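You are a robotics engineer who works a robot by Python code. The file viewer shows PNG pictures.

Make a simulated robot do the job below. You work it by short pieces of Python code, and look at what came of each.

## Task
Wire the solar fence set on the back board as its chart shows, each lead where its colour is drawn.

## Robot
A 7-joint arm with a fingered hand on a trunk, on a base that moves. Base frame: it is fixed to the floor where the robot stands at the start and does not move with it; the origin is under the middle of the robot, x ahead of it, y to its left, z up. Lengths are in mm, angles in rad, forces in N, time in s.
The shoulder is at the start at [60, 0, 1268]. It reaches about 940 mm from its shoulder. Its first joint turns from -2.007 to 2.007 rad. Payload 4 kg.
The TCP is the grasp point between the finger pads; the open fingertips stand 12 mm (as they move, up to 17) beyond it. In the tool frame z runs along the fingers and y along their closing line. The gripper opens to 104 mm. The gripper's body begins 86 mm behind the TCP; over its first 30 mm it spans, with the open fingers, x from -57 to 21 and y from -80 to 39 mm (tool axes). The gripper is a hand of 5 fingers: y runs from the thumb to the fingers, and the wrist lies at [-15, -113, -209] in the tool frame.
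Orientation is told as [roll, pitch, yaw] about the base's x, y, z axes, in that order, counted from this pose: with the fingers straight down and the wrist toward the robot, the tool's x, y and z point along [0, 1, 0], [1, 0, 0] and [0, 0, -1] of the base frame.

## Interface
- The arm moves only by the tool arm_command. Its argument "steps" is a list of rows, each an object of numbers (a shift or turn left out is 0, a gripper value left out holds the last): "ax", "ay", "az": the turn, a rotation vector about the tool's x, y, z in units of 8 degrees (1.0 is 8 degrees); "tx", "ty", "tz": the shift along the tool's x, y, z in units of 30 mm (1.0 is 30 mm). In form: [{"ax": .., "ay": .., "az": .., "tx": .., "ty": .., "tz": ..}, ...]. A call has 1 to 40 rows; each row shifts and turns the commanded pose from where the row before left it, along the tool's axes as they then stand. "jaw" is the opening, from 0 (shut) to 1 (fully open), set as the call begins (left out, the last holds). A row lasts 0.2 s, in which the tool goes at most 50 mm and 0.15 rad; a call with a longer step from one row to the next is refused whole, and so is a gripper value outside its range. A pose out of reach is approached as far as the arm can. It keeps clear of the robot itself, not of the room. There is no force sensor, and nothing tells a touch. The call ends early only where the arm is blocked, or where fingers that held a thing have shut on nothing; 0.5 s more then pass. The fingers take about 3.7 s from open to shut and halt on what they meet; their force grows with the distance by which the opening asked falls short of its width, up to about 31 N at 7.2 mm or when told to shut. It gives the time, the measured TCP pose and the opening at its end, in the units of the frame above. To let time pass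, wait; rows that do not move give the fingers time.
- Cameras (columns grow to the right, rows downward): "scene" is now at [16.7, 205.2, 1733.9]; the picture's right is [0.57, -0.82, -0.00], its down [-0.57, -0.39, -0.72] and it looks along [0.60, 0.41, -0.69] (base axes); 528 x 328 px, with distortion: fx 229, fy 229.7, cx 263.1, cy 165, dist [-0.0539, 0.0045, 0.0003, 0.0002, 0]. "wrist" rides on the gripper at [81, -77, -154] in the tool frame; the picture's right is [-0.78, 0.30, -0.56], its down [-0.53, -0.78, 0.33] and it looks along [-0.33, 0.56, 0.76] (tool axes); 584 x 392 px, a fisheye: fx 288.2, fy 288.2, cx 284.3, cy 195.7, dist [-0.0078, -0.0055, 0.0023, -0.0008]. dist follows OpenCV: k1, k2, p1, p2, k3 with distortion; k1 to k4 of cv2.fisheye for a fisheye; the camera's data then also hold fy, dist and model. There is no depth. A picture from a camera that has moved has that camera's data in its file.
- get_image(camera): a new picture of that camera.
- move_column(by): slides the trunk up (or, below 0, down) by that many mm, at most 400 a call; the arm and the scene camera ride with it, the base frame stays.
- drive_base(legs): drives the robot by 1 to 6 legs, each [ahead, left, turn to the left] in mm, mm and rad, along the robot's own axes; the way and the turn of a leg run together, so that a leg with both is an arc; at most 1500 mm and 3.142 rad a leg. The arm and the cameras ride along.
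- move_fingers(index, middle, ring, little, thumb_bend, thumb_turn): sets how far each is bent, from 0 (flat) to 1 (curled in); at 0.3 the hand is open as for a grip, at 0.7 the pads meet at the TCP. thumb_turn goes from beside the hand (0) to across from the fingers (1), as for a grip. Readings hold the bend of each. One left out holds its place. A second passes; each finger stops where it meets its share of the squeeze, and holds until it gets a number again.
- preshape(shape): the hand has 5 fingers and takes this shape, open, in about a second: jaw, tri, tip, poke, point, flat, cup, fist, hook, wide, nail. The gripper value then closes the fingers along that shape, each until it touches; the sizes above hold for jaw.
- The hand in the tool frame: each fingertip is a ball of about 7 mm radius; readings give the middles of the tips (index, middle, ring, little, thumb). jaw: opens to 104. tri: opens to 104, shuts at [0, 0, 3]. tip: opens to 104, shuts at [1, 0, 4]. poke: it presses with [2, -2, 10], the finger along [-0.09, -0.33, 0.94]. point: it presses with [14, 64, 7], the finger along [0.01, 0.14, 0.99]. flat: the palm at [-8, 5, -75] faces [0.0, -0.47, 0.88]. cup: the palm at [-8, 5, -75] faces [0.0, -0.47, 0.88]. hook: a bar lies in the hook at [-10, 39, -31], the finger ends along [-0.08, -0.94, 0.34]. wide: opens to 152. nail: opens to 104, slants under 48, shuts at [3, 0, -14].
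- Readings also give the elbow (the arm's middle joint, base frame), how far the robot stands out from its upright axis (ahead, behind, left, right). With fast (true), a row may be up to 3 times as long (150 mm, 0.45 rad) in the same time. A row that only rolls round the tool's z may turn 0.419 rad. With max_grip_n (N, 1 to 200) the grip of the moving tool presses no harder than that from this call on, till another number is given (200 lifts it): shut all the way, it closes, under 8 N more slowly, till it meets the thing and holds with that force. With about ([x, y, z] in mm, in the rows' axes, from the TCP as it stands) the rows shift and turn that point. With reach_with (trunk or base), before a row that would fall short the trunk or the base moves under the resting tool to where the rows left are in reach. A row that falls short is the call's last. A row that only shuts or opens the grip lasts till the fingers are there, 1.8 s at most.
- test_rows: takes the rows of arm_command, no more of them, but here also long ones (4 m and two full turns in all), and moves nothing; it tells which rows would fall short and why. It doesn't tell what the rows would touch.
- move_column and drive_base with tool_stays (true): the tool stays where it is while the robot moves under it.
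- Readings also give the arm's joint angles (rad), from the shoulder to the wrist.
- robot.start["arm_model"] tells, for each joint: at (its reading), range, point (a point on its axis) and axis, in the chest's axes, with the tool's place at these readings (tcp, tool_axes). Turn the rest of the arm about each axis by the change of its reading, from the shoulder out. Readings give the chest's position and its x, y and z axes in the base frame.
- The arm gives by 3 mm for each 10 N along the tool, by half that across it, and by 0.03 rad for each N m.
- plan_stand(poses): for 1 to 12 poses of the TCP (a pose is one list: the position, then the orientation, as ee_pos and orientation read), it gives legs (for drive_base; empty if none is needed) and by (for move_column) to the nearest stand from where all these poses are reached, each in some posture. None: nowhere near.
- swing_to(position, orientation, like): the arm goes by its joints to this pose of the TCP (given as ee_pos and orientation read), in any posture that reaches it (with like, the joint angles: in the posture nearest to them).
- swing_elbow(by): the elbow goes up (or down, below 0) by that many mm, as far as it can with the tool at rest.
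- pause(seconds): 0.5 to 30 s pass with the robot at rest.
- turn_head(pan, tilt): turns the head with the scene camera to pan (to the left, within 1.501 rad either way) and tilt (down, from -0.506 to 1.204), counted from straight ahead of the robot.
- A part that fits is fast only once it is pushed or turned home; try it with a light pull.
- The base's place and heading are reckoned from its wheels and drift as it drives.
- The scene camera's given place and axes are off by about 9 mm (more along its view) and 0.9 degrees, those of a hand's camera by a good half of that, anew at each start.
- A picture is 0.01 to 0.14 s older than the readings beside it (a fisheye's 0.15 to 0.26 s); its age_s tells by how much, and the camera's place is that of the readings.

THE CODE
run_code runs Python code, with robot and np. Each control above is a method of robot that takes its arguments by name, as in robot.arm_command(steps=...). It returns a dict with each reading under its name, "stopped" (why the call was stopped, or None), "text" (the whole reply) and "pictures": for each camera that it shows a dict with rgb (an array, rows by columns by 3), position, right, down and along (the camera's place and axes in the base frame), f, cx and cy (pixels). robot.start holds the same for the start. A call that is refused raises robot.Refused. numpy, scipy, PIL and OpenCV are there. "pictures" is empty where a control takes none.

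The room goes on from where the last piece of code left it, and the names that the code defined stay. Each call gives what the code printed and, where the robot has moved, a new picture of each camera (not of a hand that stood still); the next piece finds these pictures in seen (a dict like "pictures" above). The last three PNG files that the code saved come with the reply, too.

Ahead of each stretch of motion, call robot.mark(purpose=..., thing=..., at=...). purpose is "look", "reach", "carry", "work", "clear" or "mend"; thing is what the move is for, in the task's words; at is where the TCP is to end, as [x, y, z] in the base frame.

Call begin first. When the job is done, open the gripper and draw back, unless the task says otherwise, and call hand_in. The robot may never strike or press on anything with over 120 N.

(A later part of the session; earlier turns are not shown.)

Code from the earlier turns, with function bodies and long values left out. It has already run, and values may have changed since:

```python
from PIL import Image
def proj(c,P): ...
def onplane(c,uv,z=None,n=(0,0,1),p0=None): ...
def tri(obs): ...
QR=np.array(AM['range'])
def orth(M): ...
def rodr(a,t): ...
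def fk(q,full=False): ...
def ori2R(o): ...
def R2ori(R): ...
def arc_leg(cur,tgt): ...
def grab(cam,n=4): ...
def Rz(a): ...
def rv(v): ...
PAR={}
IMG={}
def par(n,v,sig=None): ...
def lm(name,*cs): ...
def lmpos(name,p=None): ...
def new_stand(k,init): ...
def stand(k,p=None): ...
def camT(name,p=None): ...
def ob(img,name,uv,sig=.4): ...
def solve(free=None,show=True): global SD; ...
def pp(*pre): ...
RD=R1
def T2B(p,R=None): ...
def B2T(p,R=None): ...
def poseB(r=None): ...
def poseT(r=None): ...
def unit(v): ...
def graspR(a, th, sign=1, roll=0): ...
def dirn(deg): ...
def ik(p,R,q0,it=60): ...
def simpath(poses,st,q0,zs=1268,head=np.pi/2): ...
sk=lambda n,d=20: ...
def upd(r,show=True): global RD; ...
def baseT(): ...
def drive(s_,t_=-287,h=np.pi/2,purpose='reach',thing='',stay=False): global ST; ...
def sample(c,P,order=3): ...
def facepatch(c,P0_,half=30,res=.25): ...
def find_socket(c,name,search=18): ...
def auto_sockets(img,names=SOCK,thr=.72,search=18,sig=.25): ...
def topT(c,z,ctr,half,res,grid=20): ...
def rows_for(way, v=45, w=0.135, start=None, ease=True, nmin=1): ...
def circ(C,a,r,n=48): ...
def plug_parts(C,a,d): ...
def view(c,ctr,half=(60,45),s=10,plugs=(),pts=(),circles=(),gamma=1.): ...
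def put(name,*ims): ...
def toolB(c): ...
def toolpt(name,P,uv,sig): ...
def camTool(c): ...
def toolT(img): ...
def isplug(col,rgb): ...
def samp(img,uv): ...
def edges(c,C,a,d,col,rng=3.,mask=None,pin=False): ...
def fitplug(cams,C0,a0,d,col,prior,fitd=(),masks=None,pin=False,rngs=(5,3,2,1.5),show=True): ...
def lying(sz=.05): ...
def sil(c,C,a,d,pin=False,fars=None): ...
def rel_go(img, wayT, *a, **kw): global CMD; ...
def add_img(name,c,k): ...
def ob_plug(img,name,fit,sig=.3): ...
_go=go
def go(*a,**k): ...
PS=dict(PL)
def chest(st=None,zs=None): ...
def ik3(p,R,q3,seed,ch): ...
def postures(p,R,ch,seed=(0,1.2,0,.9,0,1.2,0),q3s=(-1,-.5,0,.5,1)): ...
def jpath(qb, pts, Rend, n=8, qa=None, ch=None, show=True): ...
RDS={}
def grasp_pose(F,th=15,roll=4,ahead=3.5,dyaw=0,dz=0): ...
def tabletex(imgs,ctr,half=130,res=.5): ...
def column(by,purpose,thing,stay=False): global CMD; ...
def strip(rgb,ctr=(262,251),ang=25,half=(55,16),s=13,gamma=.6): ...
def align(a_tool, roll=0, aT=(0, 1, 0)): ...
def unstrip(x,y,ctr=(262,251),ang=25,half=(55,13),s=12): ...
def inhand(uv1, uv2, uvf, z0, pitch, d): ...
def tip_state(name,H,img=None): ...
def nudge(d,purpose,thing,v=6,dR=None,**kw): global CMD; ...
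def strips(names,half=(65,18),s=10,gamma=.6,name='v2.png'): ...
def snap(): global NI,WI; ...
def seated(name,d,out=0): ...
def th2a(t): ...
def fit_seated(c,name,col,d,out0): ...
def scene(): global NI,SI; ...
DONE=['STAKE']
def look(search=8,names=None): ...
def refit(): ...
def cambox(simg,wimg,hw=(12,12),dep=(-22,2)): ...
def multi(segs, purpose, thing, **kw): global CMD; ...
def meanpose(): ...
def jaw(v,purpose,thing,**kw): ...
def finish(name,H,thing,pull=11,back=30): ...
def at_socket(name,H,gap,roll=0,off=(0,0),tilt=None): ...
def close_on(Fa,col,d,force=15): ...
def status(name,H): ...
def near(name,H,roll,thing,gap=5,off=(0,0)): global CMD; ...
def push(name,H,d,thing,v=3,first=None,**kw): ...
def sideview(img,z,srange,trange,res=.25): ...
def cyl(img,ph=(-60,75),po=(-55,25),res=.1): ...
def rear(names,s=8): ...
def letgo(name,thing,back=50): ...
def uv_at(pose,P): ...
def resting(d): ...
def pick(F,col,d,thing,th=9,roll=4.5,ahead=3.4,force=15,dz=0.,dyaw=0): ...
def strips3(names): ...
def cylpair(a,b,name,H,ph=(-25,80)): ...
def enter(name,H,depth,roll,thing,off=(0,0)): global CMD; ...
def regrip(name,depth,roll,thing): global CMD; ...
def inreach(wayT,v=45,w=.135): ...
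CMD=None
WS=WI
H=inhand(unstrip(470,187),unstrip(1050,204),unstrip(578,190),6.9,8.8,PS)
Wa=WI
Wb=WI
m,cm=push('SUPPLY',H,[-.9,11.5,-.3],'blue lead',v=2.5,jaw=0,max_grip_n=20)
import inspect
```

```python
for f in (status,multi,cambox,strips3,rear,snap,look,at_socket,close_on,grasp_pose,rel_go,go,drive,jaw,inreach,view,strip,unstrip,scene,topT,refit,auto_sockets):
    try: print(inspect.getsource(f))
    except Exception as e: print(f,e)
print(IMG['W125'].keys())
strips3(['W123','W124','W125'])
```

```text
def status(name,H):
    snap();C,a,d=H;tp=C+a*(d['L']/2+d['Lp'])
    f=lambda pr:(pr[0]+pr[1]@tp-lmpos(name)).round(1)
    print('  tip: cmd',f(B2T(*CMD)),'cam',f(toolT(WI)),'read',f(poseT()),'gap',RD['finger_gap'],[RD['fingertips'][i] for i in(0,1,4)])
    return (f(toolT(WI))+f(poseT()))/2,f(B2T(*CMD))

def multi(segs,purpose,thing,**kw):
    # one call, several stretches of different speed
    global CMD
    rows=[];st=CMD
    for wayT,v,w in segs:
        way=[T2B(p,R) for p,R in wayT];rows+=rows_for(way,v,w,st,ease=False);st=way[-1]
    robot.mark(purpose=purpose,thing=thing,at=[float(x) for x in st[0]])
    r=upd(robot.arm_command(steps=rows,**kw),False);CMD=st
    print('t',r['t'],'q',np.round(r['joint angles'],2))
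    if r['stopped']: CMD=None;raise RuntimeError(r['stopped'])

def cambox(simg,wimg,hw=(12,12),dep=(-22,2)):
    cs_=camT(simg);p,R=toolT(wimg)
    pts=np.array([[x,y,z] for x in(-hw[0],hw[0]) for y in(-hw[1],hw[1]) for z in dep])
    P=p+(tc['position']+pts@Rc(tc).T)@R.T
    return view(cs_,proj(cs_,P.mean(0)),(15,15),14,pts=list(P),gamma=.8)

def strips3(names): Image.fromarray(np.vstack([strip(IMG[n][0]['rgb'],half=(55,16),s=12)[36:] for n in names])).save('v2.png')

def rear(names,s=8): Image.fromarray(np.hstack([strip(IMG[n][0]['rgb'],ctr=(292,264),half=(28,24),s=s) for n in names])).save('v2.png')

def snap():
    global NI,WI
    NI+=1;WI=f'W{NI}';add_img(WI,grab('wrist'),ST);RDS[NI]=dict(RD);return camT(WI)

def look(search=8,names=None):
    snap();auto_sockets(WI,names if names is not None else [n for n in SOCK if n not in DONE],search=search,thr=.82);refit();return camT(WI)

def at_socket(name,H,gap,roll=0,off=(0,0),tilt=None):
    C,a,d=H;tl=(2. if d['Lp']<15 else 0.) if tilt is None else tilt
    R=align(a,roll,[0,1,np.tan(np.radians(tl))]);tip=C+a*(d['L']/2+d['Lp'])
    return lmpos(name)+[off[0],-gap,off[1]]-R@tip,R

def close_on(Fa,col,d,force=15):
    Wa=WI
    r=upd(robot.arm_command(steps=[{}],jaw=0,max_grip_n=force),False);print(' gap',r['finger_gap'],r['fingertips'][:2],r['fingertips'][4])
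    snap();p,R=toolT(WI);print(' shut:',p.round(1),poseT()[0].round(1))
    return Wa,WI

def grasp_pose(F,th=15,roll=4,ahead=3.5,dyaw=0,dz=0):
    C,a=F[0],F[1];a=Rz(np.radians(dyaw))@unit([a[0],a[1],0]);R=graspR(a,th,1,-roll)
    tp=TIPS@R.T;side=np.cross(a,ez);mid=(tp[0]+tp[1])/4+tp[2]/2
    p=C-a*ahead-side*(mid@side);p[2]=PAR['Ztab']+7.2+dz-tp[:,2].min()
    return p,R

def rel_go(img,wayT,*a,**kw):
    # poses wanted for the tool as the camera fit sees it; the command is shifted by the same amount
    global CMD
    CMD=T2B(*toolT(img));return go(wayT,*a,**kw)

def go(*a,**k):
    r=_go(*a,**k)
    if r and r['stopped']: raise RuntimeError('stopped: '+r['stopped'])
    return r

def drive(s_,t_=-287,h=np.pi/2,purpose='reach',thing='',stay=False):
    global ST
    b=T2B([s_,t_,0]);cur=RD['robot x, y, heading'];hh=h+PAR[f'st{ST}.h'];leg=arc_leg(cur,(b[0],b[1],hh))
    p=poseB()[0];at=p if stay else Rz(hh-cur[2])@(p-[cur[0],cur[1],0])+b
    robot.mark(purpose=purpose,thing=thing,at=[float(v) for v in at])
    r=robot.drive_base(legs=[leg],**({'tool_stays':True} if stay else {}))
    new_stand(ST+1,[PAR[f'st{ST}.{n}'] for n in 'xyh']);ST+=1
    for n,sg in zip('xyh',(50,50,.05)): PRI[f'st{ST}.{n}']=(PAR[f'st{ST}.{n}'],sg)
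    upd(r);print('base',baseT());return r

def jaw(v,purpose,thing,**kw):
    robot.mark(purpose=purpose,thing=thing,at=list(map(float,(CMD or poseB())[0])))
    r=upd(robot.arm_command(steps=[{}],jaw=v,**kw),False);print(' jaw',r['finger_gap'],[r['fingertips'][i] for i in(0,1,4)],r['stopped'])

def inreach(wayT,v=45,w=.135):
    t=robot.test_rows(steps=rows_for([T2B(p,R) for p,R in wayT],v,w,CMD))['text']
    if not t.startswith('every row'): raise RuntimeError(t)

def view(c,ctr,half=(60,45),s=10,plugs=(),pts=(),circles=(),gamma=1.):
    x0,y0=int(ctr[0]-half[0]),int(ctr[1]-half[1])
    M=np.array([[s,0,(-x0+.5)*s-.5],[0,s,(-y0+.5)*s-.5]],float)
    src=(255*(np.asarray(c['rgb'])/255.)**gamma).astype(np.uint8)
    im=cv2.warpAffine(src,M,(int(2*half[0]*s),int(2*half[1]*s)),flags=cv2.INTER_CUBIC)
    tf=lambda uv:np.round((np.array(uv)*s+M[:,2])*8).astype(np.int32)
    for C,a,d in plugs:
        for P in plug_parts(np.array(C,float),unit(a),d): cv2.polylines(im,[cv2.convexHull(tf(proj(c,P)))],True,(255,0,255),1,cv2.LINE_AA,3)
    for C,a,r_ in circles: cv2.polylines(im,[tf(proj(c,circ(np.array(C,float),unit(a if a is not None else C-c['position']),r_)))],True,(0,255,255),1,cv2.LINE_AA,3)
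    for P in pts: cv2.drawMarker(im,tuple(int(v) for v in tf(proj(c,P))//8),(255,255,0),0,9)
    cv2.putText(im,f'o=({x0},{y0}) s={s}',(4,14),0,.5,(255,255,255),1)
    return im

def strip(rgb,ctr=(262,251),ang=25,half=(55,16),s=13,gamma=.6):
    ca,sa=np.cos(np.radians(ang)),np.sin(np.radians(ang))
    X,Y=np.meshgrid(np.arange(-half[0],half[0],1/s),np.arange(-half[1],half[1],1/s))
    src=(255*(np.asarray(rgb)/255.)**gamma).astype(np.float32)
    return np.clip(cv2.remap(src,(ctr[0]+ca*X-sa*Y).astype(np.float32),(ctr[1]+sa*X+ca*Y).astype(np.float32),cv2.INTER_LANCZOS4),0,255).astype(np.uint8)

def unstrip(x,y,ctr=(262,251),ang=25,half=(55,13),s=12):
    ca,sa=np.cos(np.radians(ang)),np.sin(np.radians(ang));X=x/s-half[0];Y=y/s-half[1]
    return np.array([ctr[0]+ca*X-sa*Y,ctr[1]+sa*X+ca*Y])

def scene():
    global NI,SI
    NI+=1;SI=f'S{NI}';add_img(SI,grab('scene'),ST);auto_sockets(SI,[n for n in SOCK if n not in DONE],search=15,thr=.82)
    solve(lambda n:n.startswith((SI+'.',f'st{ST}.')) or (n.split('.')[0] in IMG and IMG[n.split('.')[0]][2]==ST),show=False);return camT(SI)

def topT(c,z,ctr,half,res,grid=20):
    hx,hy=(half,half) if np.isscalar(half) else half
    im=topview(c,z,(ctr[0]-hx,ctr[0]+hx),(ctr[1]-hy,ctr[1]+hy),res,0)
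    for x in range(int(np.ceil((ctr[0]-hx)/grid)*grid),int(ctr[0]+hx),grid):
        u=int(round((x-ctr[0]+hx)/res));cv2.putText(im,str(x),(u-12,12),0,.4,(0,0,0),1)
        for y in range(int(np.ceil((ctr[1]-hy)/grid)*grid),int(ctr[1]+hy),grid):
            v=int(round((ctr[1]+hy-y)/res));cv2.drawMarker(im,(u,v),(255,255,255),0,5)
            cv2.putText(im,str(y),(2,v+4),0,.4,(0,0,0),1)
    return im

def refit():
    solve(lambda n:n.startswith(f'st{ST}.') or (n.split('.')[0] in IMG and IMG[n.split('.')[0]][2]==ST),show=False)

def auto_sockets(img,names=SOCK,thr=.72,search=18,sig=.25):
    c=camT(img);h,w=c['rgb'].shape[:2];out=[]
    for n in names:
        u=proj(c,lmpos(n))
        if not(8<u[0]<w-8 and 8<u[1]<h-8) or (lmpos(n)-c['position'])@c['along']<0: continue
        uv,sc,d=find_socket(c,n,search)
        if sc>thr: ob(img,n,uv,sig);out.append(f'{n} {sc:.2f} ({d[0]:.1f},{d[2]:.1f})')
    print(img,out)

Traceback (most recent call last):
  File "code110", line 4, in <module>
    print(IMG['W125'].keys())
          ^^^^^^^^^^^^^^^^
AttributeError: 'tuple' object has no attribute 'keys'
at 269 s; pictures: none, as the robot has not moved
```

```python
ims=[IMG[n][0]['rgb'] for n in ('W122','W123','W124','W125')]
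Image.fromarray(np.vstack([np.hstack(ims[:2]),np.hstack(ims[2:])])).save('v.png')
strips3(['W123','W124','W125'])
for n in ('W123','W124','W125'):
    print(n,camT(n)['position'].round(1),toolT(n)[0].round(1),RDS[int(n[1:])]['joint angles'])
print(RD)
```

```text
W123 [ 661.3  549.  1341.3] [ 732.7  496.  1166.6] [0.227, 1.178, 0.546, 0.579, -1.159, 1.368, 1.806]
W124 [ 663.1  556.5 1340.3] [ 734.7  503.4 1165.8] [0.202, 1.223, 0.543, 0.482, -1.157, 1.389, 1.765]
W125 [ 664.5  565.1 1339.5] [ 735.8  510.5 1165.3] [0.161, 1.293, 0.538, 0.326, -1.155, 1.428, 1.693]
{'stopped': None, 'text': "t: 268.9\nee_pos: [1227.9, 436.6, 1165.6]\norientation: [0.179, 0.017, -0.126]\nfinger_gap: 4.7\nshape: tri\nbend: [0.7, 0.67, 1.0, 1.0, 0.66, 1.0]\nfingertips: [[9.1, 7.7, 4.5], [-9.0, 10.6, 3.4], [-25.3, -4.0, -64.9], [-36.5, -5.1, -71.2], [-2.8, -12.3, 3.4]]\njoint angles: [0.161, 1.293, 0.538, 0.326, -1.155, 1.428, 1.693]\nelbow: [1071.4, 53.2, 1372.9]\njoints allow a turn about the tool's z of: [0.0, -2.443]\ntrunk travel left (down, up): [-857.0, 133.0]\nrobot x, y, heading: [970.2, -327.7, 1.451]\nstands out: [813.0, 276.0, 276.0, 276.0]\nchest position: [971.4, -330.5, 1277.8]\nchest axes: [[0.119, 0.9929, 0.0001], [-0.9929, 0.119, 0.0], [0.0, -0.0001, 1.0]]\nhead pan, tilt: [-0.248, 0.721]", 't': 268.9, 'ee_pos': [1227.9, 436.6, 1165.6], 'orientation': [0.179, 0.017, -0.126], 'finger_gap': 4.7, 'shape': 'tri', 'bend': [0.7, 0.67, 1.0, 1.0, 0.66, 1.0], 'fingertips': [[9.1, 7.7, 4.5], [-9.0, 10.6, 3.4], [-25.3, -4.0, -64.9], [-36.5, -5.1, -71.2], [-2.8, -12.3, 3.4]], 'joint angles': [0.161, 1.293, 0.538, 0.326, -1.155, 1.428, 1.693], 'elbow': [1071.4, 53.2, 1372.9], "joints allow a turn about the tool's z of": [0.0, -2.443], 'trunk travel left (down, up)': [-857.0, 133.0], 'robot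 x, y, heading': [970.2, -327.7, 1.451], 'stands out': [813.0, 276.0, 276.0, 276.0], 'chest position': [971.4, -330.5, 1277.8], 'chest axes': [[0.119, 0.9929, 0.0001], [-0.9929, 0.119, 0.0], [0.0, -0.0001, 1.0]], 'head pan, tilt': [-0.248, 0.721]}
at 269 s; pictures: v.png, v2.png
```

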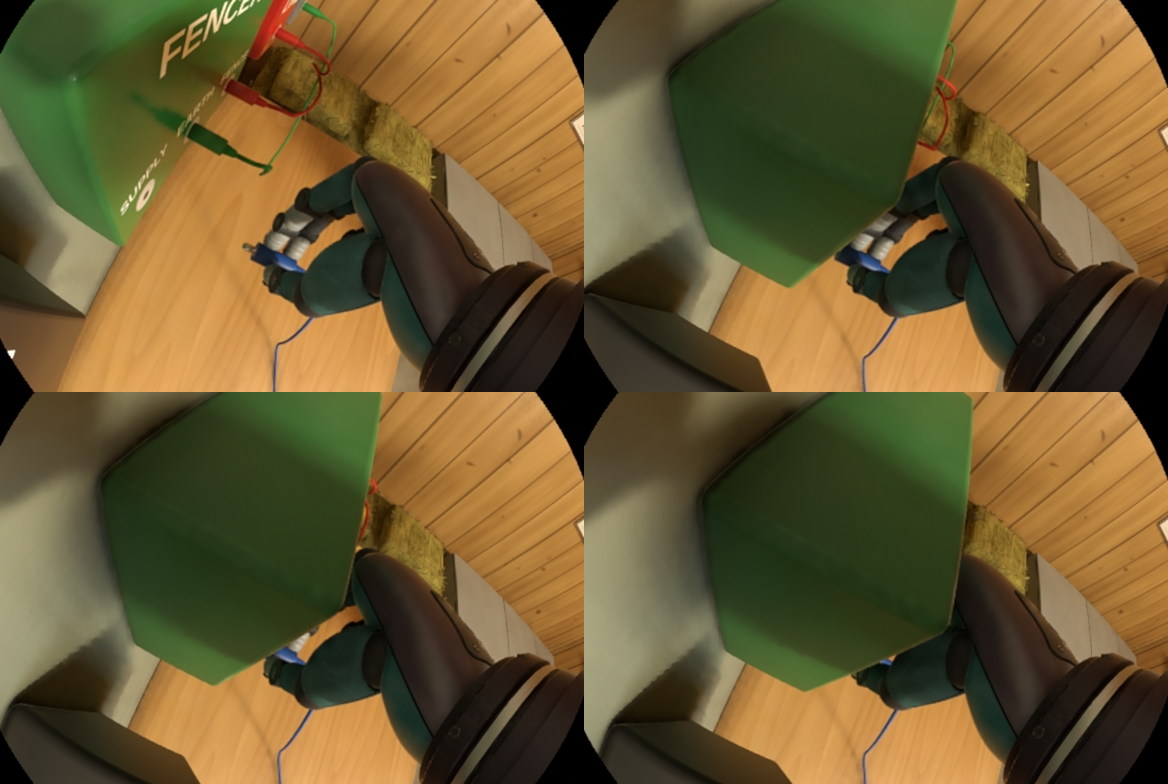

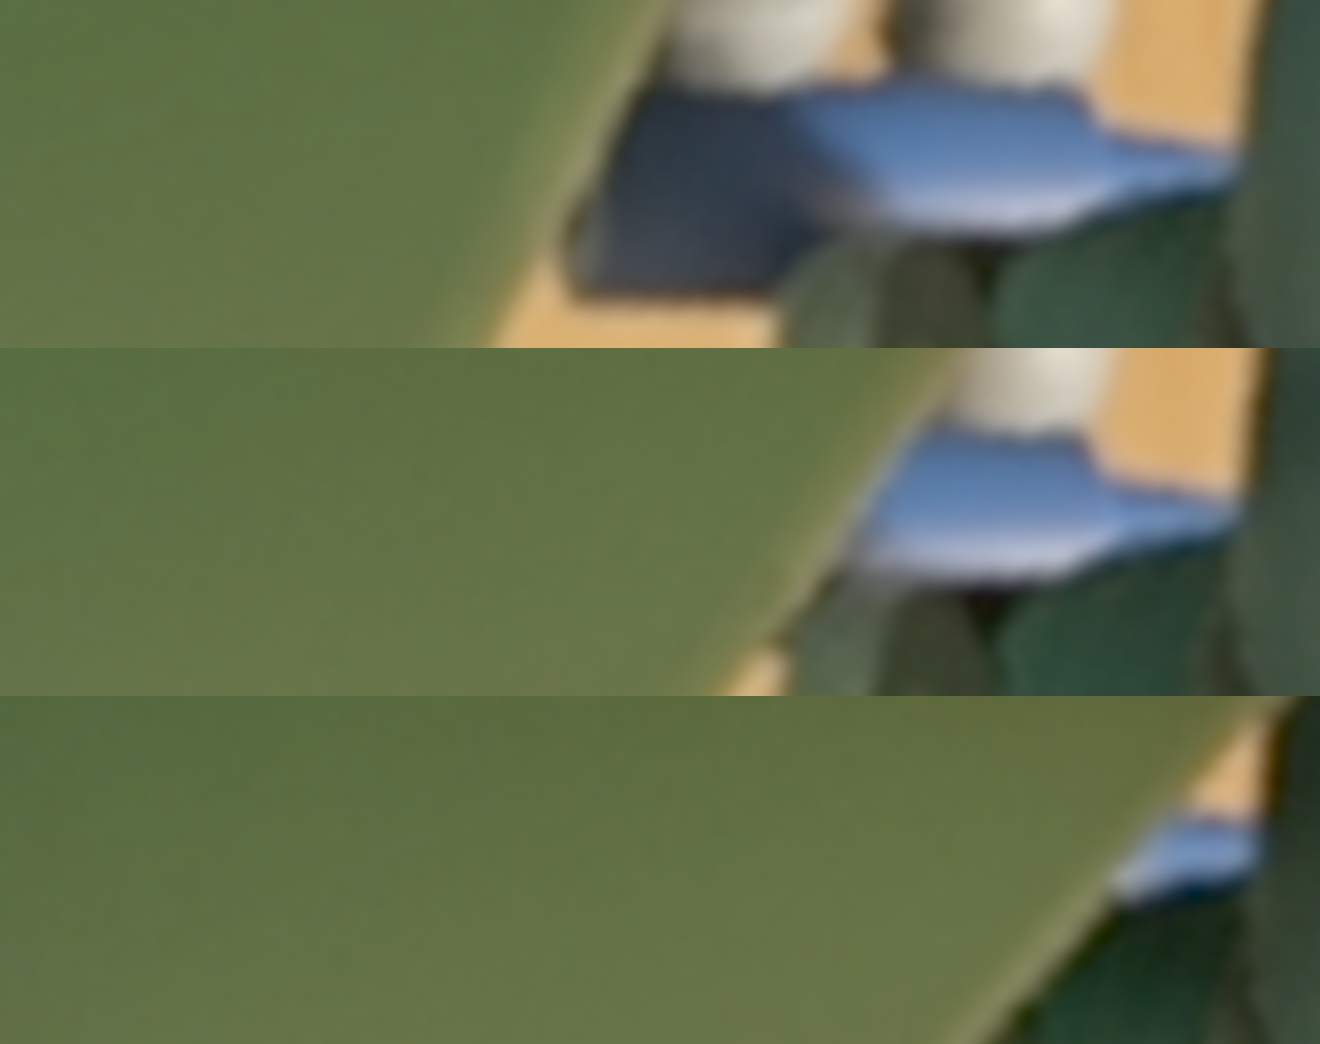

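```python
for i in sorted(RDS):
    n=f'W{i}'
    if n in IMG and i>55:
        cp=camT(n)['position']
        if cp[1]>520: print(n,'cam',cp.round(1),'tcp',toolT(n)[0].round(1),'ori',RDS[i]['orientation'],'q',RDS[i]['joint angles'],'gap',RDS[i]['finger_gap'])
print(QR)
print(R2ori(CMD[1]),CMD[0])
p,R=B2T(*CMD)
print(robot.test_rows(steps=rows_for([T2B(p+[0,4,0],R)],2,.05,CMD))['text'])
```

```text
W56 cam [ 722.8  548.8 1340.4] tcp [ 797.1  512.1 1162.8] ori [0.279, 0.002, -0.107] q [0.15, 1.276, 0.974, 0.553, -1.609, 1.506, 2.0] gap 7.0
W65 cam [ 477.7  547.  1330.1] tcp [ 571.4  496.1 1165.7] ori [0.168, -0.094, -0.056] q [0.354, 1.342, 1.297, 0.66, -1.974, 1.599, 1.82] gap 6.4
W66 cam [ 479.2  555.7 1331.2] tcp [ 573.2  504.4 1167. ] ori [0.166, -0.094, -0.056] q [0.309, 1.354, 1.286, 0.567, -1.974, 1.581, 1.777] gap 6.6
W67 cam [ 478.5  561.5 1331.9] tcp [ 572.2  509.4 1167.8] ori [0.161, -0.096, -0.056] q [0.269, 1.368, 1.278, 0.487, -1.974, 1.569, 1.742] gap 5.6
W68 cam [ 478.2  566.4 1331.6] tcp [ 571.9  514.5 1167.4] ori [0.161, -0.096, -0.054] q [0.237, 1.377, 1.272, 0.428, -1.976, 1.559, 1.714] gap 5.6
W69 cam [ 476.8  568.2 1332.4] tcp [ 570.4  516.2 1168.2] ori [0.161, -0.096, -0.056] q [0.223, 1.382, 1.271, 0.398, -1.974, 1.553, 1.702] gap 5.8
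W70 cam [ 475.4  561.  1333.9] tcp [ 569.5  510.8 1169.5] ori [0.172, -0.097, -0.051] q [0.278, 1.358, 1.272, 0.511, -1.965, 1.564, 1.754] gap 5.9
W79 cam [ 366.   545.2 1344.9] tcp [ 418.2  497.3 1162.2] ori [0.232, 0.113, -0.162] q [0.091, 1.239, 0.925, 0.586, -1.429, 1.569, 2.087] gap 6.4
W80 cam [ 366.4  552.5 1345.8] tcp [ 418.7  504.3 1163.2] ori [0.23, 0.111, -0.164] q [0.058, 1.269, 0.915, 0.499, -1.431, 1.576, 2.044] gap 6.9
W81 cam [ 366.2  562.4 1344.2] tcp [ 418.4  513.4 1161.8] ori [0.227, 0.11, -0.166] q [-0.01, 1.325, 0.901, 0.332, -1.436, 1.59, 1.962] gap 7.0
W82 cam [ 367.4  563.7 1344.6] tcp [ 419.3  513.5 1162.4] ori [0.223, 0.108, -0.169] q [-0.028, 1.34, 0.897, 0.283, -1.438, 1.597, 1.937] gap 6.4
W83 cam [ 365.8  558.7 1345.5] tcp [ 418.3  511.5 1162.7] ori [0.236, 0.112, -0.165] q [0.035, 1.285, 0.901, 0.445, -1.428, 1.573, 2.021] gap 6.3
W93 cam [ 797.3  546.6 1338.9] tcp [ 865.1  485.6 1165.5] ori [0.148, 0.03, -0.138] q [0.14, 1.253, 0.955, 0.564, -1.513, 1.618, 1.946] gap 6.3
W94 cam [ 797.7  557.3 1340.3] tcp [ 865.7  496.2 1167. ] ori [0.146, 0.03, -0.138] q [0.082, 1.295, 0.941, 0.429, -1.517, 1.623, 1.878] gap 6.3
W95 cam [ 795.1  535.9 1341.4] tcp [ 863.4  499.3 1161.4] ori [0.28, 0.035, -0.119] q [0.201, 1.23, 0.984, 0.709, -1.574, 1.506, 2.1] gap 19.3
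W96 cam [ 794.   534.3 1342. ] tcp [ 861.8  497.6 1161.8] ori [0.282, 0.035, -0.119] q [0.206, 1.225, 0.984, 0.726, -1.571, 1.504, 2.108] gap 7.1
W97 cam [ 795.3  544.4 1342.4] tcp [ 863.   506.4 1162.5] ori [0.277, 0.036, -0.126] q [0.162, 1.257, 0.974, 0.625, -1.571, 1.513, 2.058] gap 7.2
W98 cam [ 793.6  552.8 1342.6] tcp [ 861.6  514.1 1162.9] ori [0.272, 0.035, -0.126] q [0.12, 1.288, 0.963, 0.522, -1.569, 1.515, 2.004] gap 6.8
W99 cam [ 794.3  547.9 1342.3] tcp [ 862.4  511.5 1162.2] ori [0.283, 0.035, -0.121] q [0.161, 1.255, 0.963, 0.62, -1.564, 1.501, 2.056] gap 6.2
W109 cam [ 923.1  535.  1337.9] tcp [ 997.5  486.8 1163.1] ori [0.215, 0.001, -0.121] q [0.175, 1.093, 0.216, 0.696, -0.885, 1.218, 1.81] gap 5.0
W110 cam [ 925.1  545.  1338. ] tcp [1000.   496.1 1163.6] ori [0.21, -0.001, -0.124] q [0.164, 1.145, 0.218, 0.595, -0.878, 1.253, 1.772] gap 5.0
W111 cam [ 925.5  551.2 1337.5] tcp [1000.1  501.1 1163.3] ori [0.206, -0.001, -0.128] q [0.154, 1.183, 0.216, 0.527, -0.874, 1.281, 1.747] gap 4.4
W112 cam [ 924.4  559.5 1336.2] tcp [ 999.1  509.7 1161.9] ori [0.208, -0.001, -0.126] q [0.143, 1.227, 0.218, 0.44, -0.869, 1.307, 1.716] gap 5.0
W113 cam [ 925.   562.5 1336.2] tcp [ 999.3  511.6 1162.1] ori [0.208, -0.001, -0.131] q [0.134, 1.276, 0.22, 0.346, -0.864, 1.342, 1.681] gap 3.5
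W114 cam [ 924.4  557.9 1337.6] tcp [ 998.8  510.1 1162.7] ori [0.218, -0.001, -0.121] q [0.15, 1.199, 0.213, 0.49, -0.867, 1.279, 1.735] gap 3.2
W123 cam [ 661.3  549.  1341.3] tcp [ 732.7  496.  1166.6] ori [0.189, 0.016, -0.119] q [0.227, 1.178, 0.546, 0.579, -1.159, 1.368, 1.806] gap 5.3
W124 cam [ 663.1  556.5 1340.3] tcp [ 734.7  503.4 1165.8] ori [0.187, 0.017, -0.122] q [0.202, 1.223, 0.543, 0.482, -1.157, 1.389, 1.765] gap 5.2
W125 cam [ 664.5  565.1 1339.5] tcp [ 735.8  510.5 1165.3] ori [0.179, 0.017, -0.126] q [0.161, 1.293, 0.538, 0.326, -1.155, 1.428, 1.693] gap 4.7
[[-1.955  1.955]
 [-0.314  2.705]
 [-2.566  2.566]
 [ 0.035  2.653]
 [-2.862  2.862]
 [-2.007  2.007]
 [-3.002  3.002]]
[ 0.188  0.017 -0.12 ] [1226.217  444.476 1165.21 ]
every row is in reach
fingertips at the last pose, as now bent (base frame): [[1235.0, 457.0, 1163.0], [1235.0, 439.0, 1159.0], [1219.0, 412.0, 1224.0], [1216.0, 399.0, 1228.0], [1213.0, 447.0, 1162.0]]
at 269 s; pictures: scene, wrist
```

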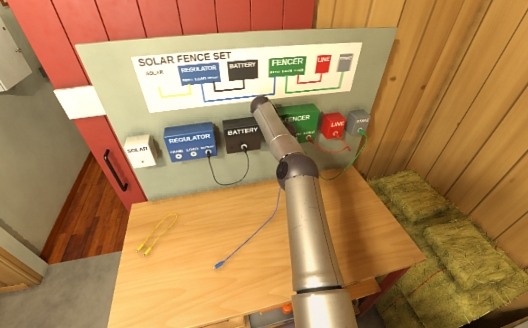

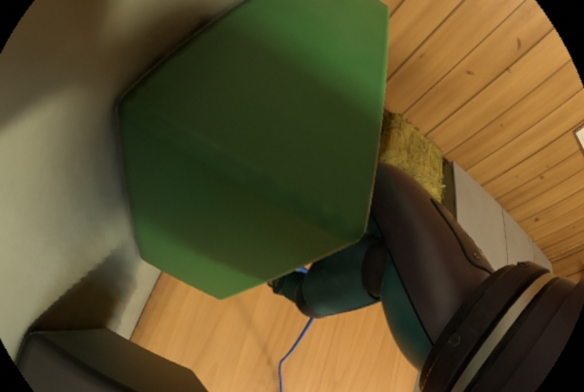

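```python
m,cm=push('SUPPLY',H,[-1.0,3.5,0],'blue lead',v=2);strips3(['W124','W125',WI])
```

```text
t 269.8 q [ 0.14  1.33  0.54  0.25 -1.15  1.45  1.66]
  tip: cmd [-1.8 19.  -0.4] cam [ 0.6 13.   2. ] read [ 1.  13.5  0.9] gap 4.6 [[7.7, 8.1, 4.0], [-7.7, 9.8, 3.8], [-2.8, -12.3, 3.4]]
at 270 s; pictures: scene, wrist, v2.png
```

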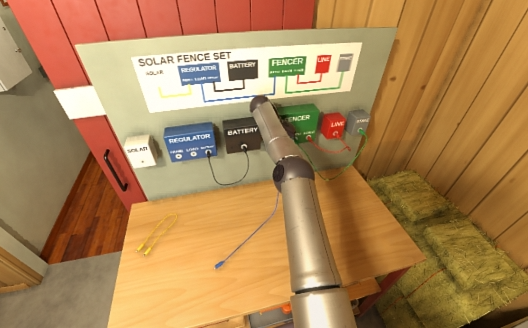

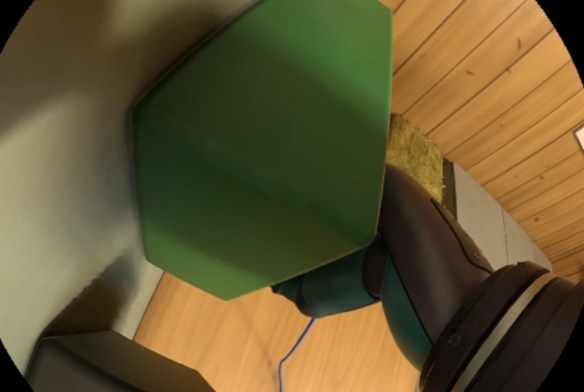

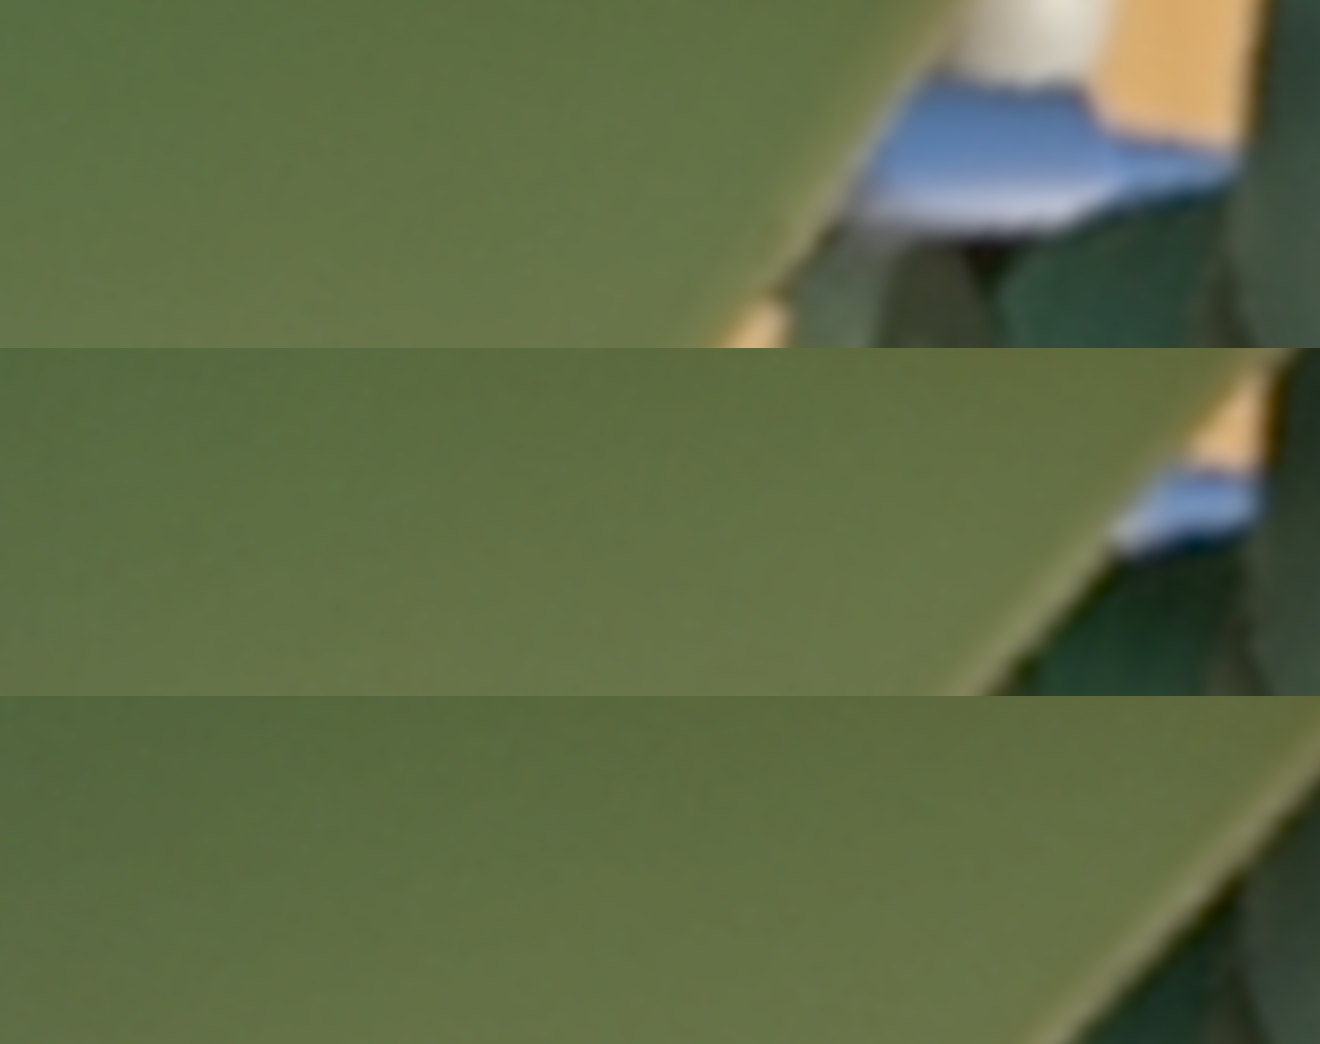

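```python
m,cm=push('SUPPLY',H,[1.2,-(cm[1]-m[1])-5.,0],'blue lead',v=4);strips3(['W124','W125',WI])
```

```text
t 271.0 q [ 0.18  1.25  0.53  0.42 -1.15  1.4   1.74]
  tip: cmd [-0.6  8.3 -0.4] cam [-1.6  9.5  0.2] read [-0.7 10.5  0.1] gap 4.6 [[10.1, 9.7, 4.1], [-7.7, 9.8, 3.8], [-1.3, -12.2, 2.9]]
at 271 s; pictures: scene, wrist, v2.png
```

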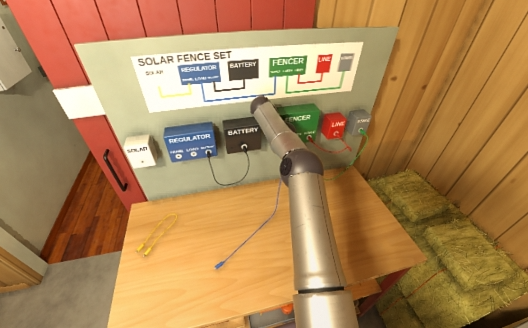

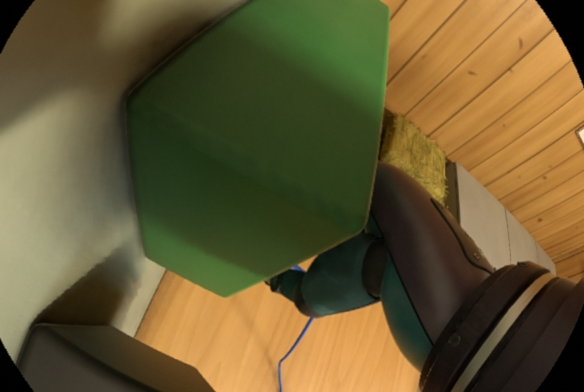

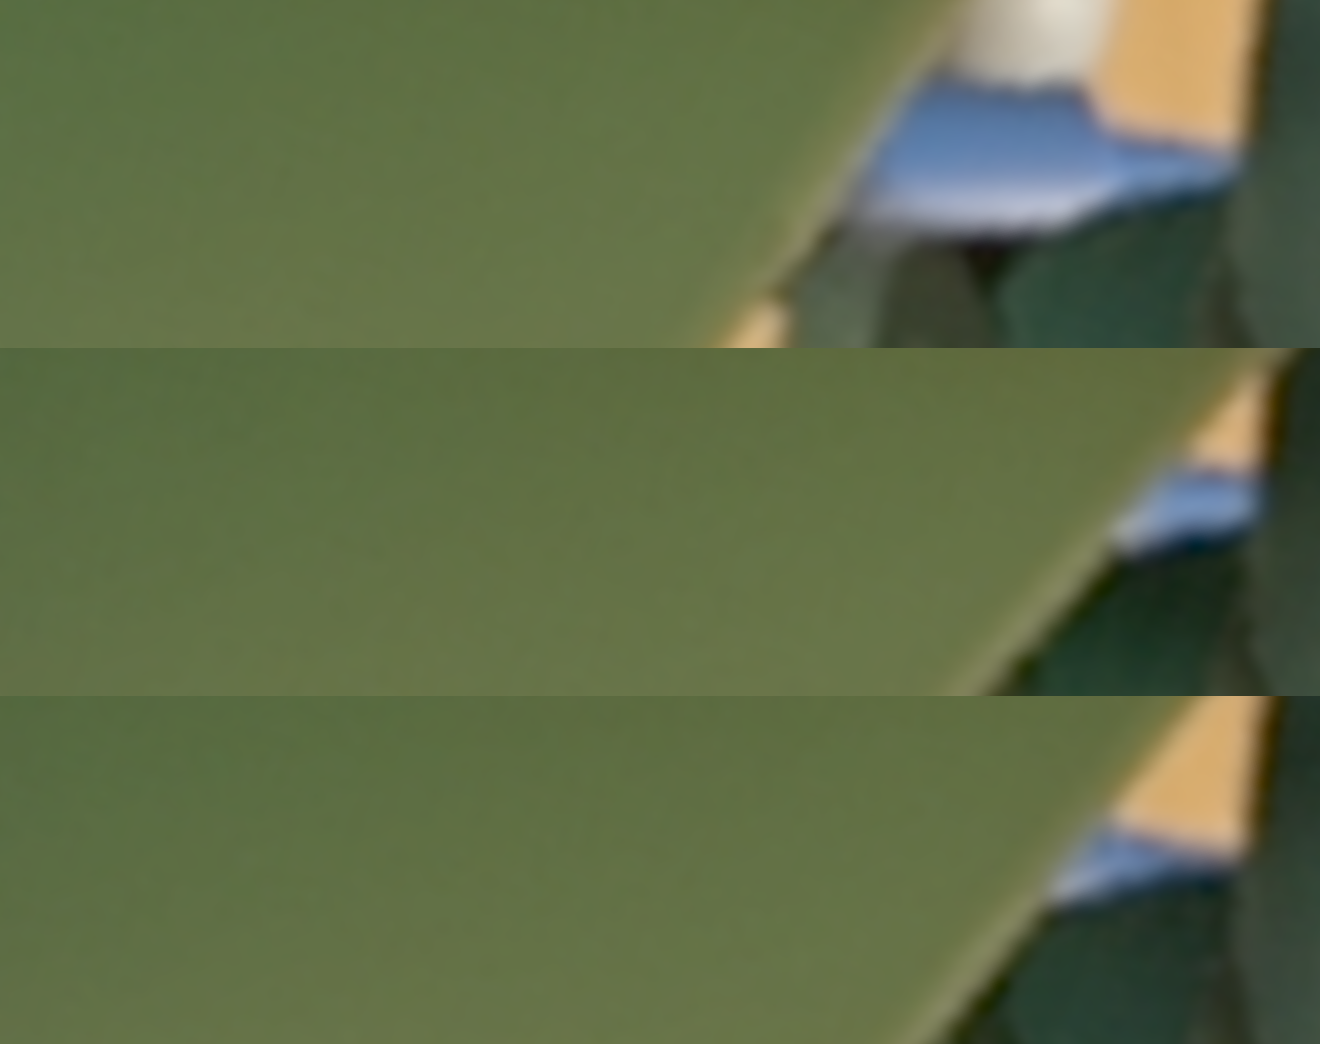

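```python
letgo('SUPPLY','blue lead',56)
```

```text
jaw 25.9 [[9.1, 18.9, 4.3], [-9.4, 19.4, 4.6], [0.0, -20.2, 3.4]] None
t 273.8 q [ 0.32  1.01  0.57  0.9  -1.16  1.32  1.93]
at 274 s; pictures: scene, wrist, v.png
```

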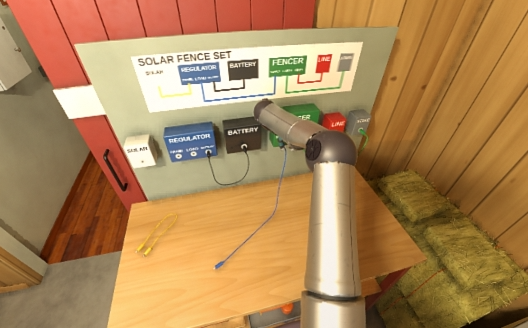

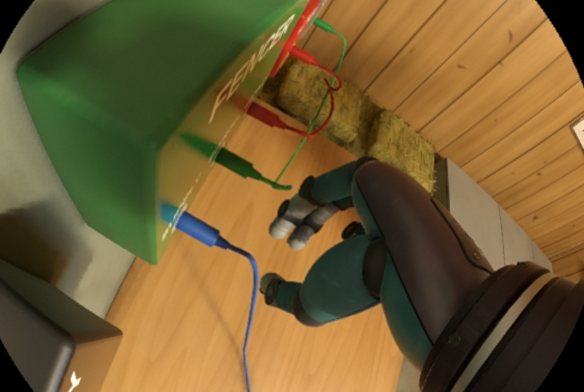

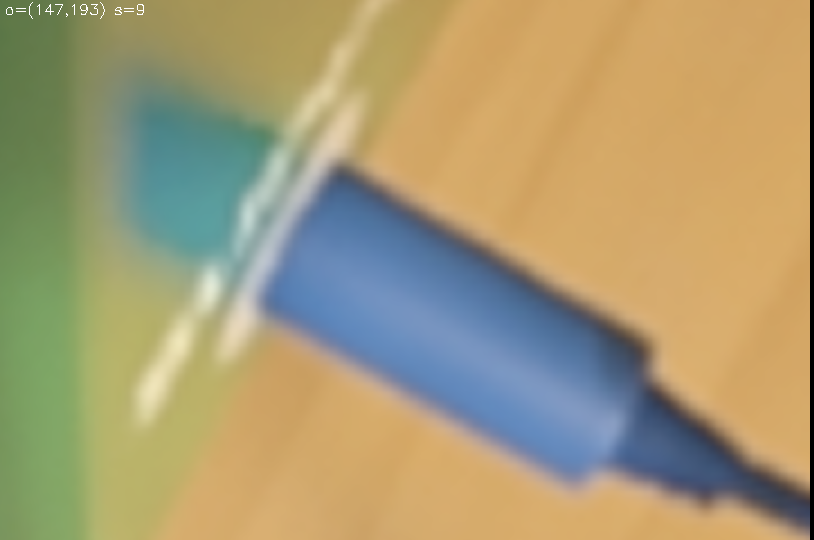

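```python
DONE.append('SUPPLY')
cS=scene()
P=onplane(cS,(219,265),PAR['Ztab']+7);print(P)
put('t1.png',topT(cS,PAR['Ztab']+7,(P[0],P[1]),(110,110),.3,50))
put('t2.png',topT(cS,PAR['Ztab']+7,(400,280),(450,320),1,100))
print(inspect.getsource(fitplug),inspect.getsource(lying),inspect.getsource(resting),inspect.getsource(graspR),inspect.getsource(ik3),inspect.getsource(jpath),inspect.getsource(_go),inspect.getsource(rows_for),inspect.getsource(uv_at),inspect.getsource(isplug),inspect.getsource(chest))
```

```text
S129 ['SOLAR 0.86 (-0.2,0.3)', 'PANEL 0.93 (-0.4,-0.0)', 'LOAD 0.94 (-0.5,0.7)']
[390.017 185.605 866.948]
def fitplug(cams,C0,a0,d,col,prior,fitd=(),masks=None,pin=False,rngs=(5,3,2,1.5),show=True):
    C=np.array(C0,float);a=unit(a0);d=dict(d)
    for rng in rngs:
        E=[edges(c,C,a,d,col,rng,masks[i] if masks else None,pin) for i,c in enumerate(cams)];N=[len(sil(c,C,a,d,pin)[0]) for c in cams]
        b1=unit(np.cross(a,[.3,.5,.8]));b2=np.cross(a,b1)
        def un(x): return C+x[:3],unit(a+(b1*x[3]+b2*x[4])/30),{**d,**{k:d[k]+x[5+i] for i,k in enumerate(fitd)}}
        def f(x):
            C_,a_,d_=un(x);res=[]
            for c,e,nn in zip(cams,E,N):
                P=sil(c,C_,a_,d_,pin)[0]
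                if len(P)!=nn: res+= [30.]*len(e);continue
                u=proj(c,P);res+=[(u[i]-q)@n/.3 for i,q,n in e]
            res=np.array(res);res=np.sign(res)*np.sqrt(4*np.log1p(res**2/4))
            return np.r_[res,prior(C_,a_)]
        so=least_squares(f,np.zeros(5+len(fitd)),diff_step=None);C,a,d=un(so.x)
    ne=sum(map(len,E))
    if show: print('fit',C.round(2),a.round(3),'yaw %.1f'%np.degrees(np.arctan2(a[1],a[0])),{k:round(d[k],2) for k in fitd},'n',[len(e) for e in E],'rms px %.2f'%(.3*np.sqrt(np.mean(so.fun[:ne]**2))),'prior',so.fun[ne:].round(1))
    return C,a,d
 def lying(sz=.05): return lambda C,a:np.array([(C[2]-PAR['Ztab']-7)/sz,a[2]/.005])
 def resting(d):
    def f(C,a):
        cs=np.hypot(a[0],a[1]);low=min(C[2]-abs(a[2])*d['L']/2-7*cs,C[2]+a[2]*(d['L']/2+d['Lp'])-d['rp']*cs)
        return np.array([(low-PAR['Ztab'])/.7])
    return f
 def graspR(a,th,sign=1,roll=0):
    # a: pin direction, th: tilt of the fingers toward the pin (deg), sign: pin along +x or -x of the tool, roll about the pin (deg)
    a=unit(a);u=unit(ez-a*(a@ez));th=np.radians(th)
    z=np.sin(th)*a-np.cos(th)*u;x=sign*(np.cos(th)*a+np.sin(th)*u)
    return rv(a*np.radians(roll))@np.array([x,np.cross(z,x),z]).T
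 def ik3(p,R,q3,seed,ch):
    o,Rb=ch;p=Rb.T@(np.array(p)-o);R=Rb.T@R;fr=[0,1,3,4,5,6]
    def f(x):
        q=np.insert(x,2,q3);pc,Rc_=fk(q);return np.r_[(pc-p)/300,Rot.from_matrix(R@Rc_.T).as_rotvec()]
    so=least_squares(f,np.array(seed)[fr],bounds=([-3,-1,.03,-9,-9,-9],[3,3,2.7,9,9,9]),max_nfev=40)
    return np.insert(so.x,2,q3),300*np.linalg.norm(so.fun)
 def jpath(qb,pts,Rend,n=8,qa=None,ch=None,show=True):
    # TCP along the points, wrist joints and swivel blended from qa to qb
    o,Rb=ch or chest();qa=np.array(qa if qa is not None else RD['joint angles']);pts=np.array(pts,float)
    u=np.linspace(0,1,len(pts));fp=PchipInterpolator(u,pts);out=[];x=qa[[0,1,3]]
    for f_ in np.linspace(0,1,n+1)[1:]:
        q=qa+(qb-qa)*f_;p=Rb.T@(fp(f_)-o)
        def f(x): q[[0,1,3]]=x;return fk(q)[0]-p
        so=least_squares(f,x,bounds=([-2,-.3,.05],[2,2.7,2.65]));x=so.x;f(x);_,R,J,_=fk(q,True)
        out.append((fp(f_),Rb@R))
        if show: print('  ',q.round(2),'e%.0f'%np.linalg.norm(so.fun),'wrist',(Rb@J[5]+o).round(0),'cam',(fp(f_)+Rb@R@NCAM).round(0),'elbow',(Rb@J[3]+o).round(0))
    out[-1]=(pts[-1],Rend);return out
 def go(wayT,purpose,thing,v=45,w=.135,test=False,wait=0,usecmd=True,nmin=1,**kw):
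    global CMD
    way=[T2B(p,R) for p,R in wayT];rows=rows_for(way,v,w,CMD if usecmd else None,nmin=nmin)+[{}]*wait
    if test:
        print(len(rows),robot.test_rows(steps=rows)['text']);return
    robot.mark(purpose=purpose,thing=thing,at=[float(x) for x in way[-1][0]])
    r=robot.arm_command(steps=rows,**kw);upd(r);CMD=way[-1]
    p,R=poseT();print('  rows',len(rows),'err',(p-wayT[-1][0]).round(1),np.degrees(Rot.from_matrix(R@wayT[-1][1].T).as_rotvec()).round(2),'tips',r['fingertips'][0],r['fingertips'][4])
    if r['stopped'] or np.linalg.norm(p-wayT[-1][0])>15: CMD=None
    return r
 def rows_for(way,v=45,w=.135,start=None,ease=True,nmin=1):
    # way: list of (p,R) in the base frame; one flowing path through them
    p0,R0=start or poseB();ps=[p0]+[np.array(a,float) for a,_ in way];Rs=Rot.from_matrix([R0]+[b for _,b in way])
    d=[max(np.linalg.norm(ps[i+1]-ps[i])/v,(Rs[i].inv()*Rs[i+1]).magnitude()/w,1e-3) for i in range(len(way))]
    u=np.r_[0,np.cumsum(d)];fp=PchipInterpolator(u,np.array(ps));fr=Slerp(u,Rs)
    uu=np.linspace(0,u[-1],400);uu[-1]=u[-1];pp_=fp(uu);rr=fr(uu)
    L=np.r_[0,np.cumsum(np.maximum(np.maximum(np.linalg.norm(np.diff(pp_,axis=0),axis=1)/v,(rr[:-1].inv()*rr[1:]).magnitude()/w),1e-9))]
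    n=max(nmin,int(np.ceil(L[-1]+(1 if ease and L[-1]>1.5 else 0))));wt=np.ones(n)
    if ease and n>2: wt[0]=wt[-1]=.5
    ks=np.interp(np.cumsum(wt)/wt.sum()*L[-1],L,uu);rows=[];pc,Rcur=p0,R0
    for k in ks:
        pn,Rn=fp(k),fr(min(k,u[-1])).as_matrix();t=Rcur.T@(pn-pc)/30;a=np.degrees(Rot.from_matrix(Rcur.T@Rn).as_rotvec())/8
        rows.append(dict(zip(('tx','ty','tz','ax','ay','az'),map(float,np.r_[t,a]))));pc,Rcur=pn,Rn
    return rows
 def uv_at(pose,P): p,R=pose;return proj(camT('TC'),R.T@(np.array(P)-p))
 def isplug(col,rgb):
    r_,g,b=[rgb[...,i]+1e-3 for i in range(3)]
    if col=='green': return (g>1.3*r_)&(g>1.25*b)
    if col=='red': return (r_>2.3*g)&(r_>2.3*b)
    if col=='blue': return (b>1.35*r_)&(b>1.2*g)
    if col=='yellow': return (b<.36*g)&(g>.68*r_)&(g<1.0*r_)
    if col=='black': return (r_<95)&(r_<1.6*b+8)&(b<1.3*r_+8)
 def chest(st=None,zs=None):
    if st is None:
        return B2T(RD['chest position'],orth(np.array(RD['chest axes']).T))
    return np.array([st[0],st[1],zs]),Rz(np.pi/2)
at 274 s; pictures: t1.png, t2.png
```

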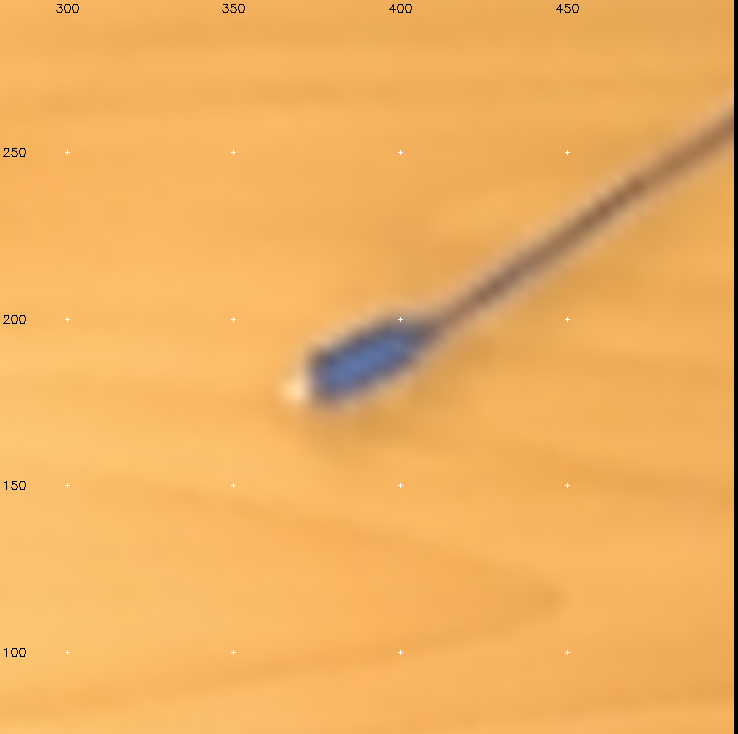

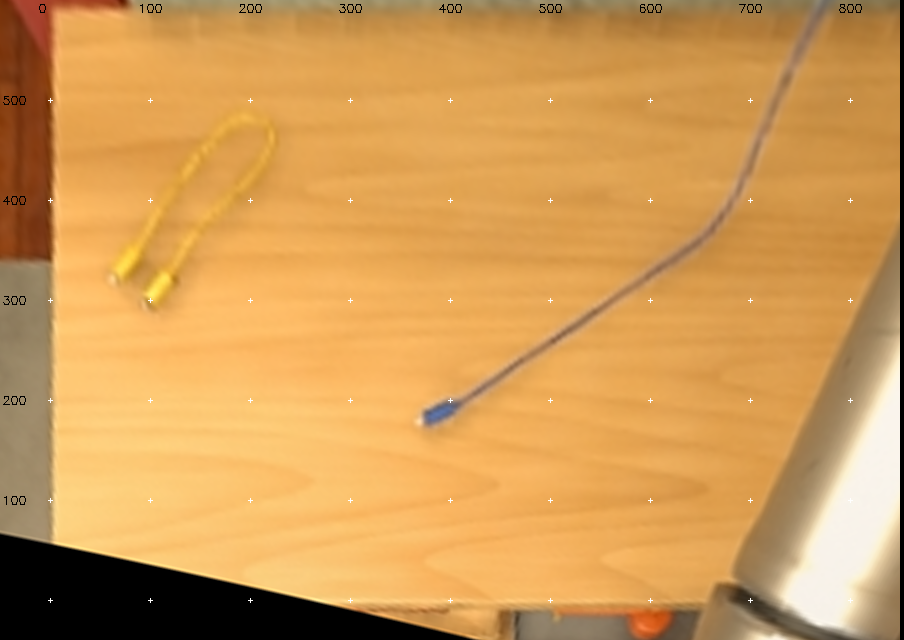

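```python
F1=(np.array([387.5,185.5,PAR['Ztab']+7]),dirn(203),PS)
print(baseT(),RD['chest position'])
p,R=B2T(*CMD)
dS=baseT()[0]-258
mid=(np.array([425.,235,1040]),graspR(dirn(140),10,1,0))
print(uv_at(mid,F1[0]))
way=[(p+[-2,-40,6],R),(mid[0]+[dS,0,0],mid[1])]
go(way,'clear','blue lead',test=True)
```

```text
[ 572.357 -280.156    1.572] [971.4, -328.2, 1276.3]
[207.076 337.384]
9 every row is in reach
fingertips at the last pose, as now bent (base frame): [[1204.0, 184.0, 1037.0], [1217.0, 171.0, 1034.0], [1215.0, 134.0, 1090.0], [1223.0, 124.0, 1094.0], [1182.0, 150.0, 1036.0]]
at 274 s; pictures: scene, wrist
```

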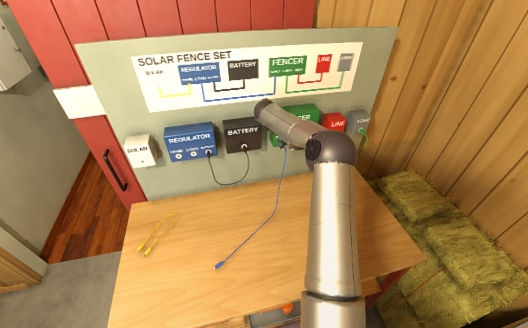

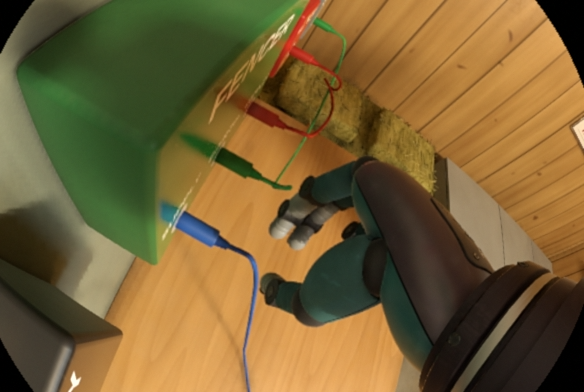

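```python
go(way,'clear','blue lead')
drive(258,-280,purpose='reach',thing='blue lead');CMD=None
cS=scene();c=look(search=12);WM=WI;print(baseT(),poseT()[0])
put('t1.png',topT(cS,PAR['Ztab']+7,(388,185),(110,110),.4,50))
put('v.png',view(c,proj(c,F1[0]),(40,30),10,[F1],gamma=.8))
```

```text
t 276.1 stopped None T [ 739.1  235.4 1040.9] gap 25.4 q [ 0.88  0.74  0.6   2.05 -2.2   0.43  2.34] bend [0.61, 0.61, 0.95, 0.96, 0.6, 1.0]
  !! ["joints allow a turn about the tool's z of: [3.316, -6.109]"]
  rows 9 err [-0.3  0.4  0.9] [ 0.    0.18 -0.29] tips [9.1, 18.9, 4.3] [0.0, -20.2, 3.4]
t 278.3 stopped None T [ 432.2  232.9 1039.7] gap 25.4 q [ 0.88  0.74  0.6   2.05 -2.2   0.43  2.34] bend [0.61, 0.61, 0.95, 0.96, 0.6, 1.0]
base [ 261.568 -281.533    1.574]
S130 ['PANEL 0.92 (7.0,-0.6)', 'LOAD 0.94 (7.5,-0.5)']
W131 []
[ 256.254 -280.845    1.576] [ 425.751  233.956 1039.7  ]
at 278 s; pictures: scene, wrist, t1.png, v.png
```

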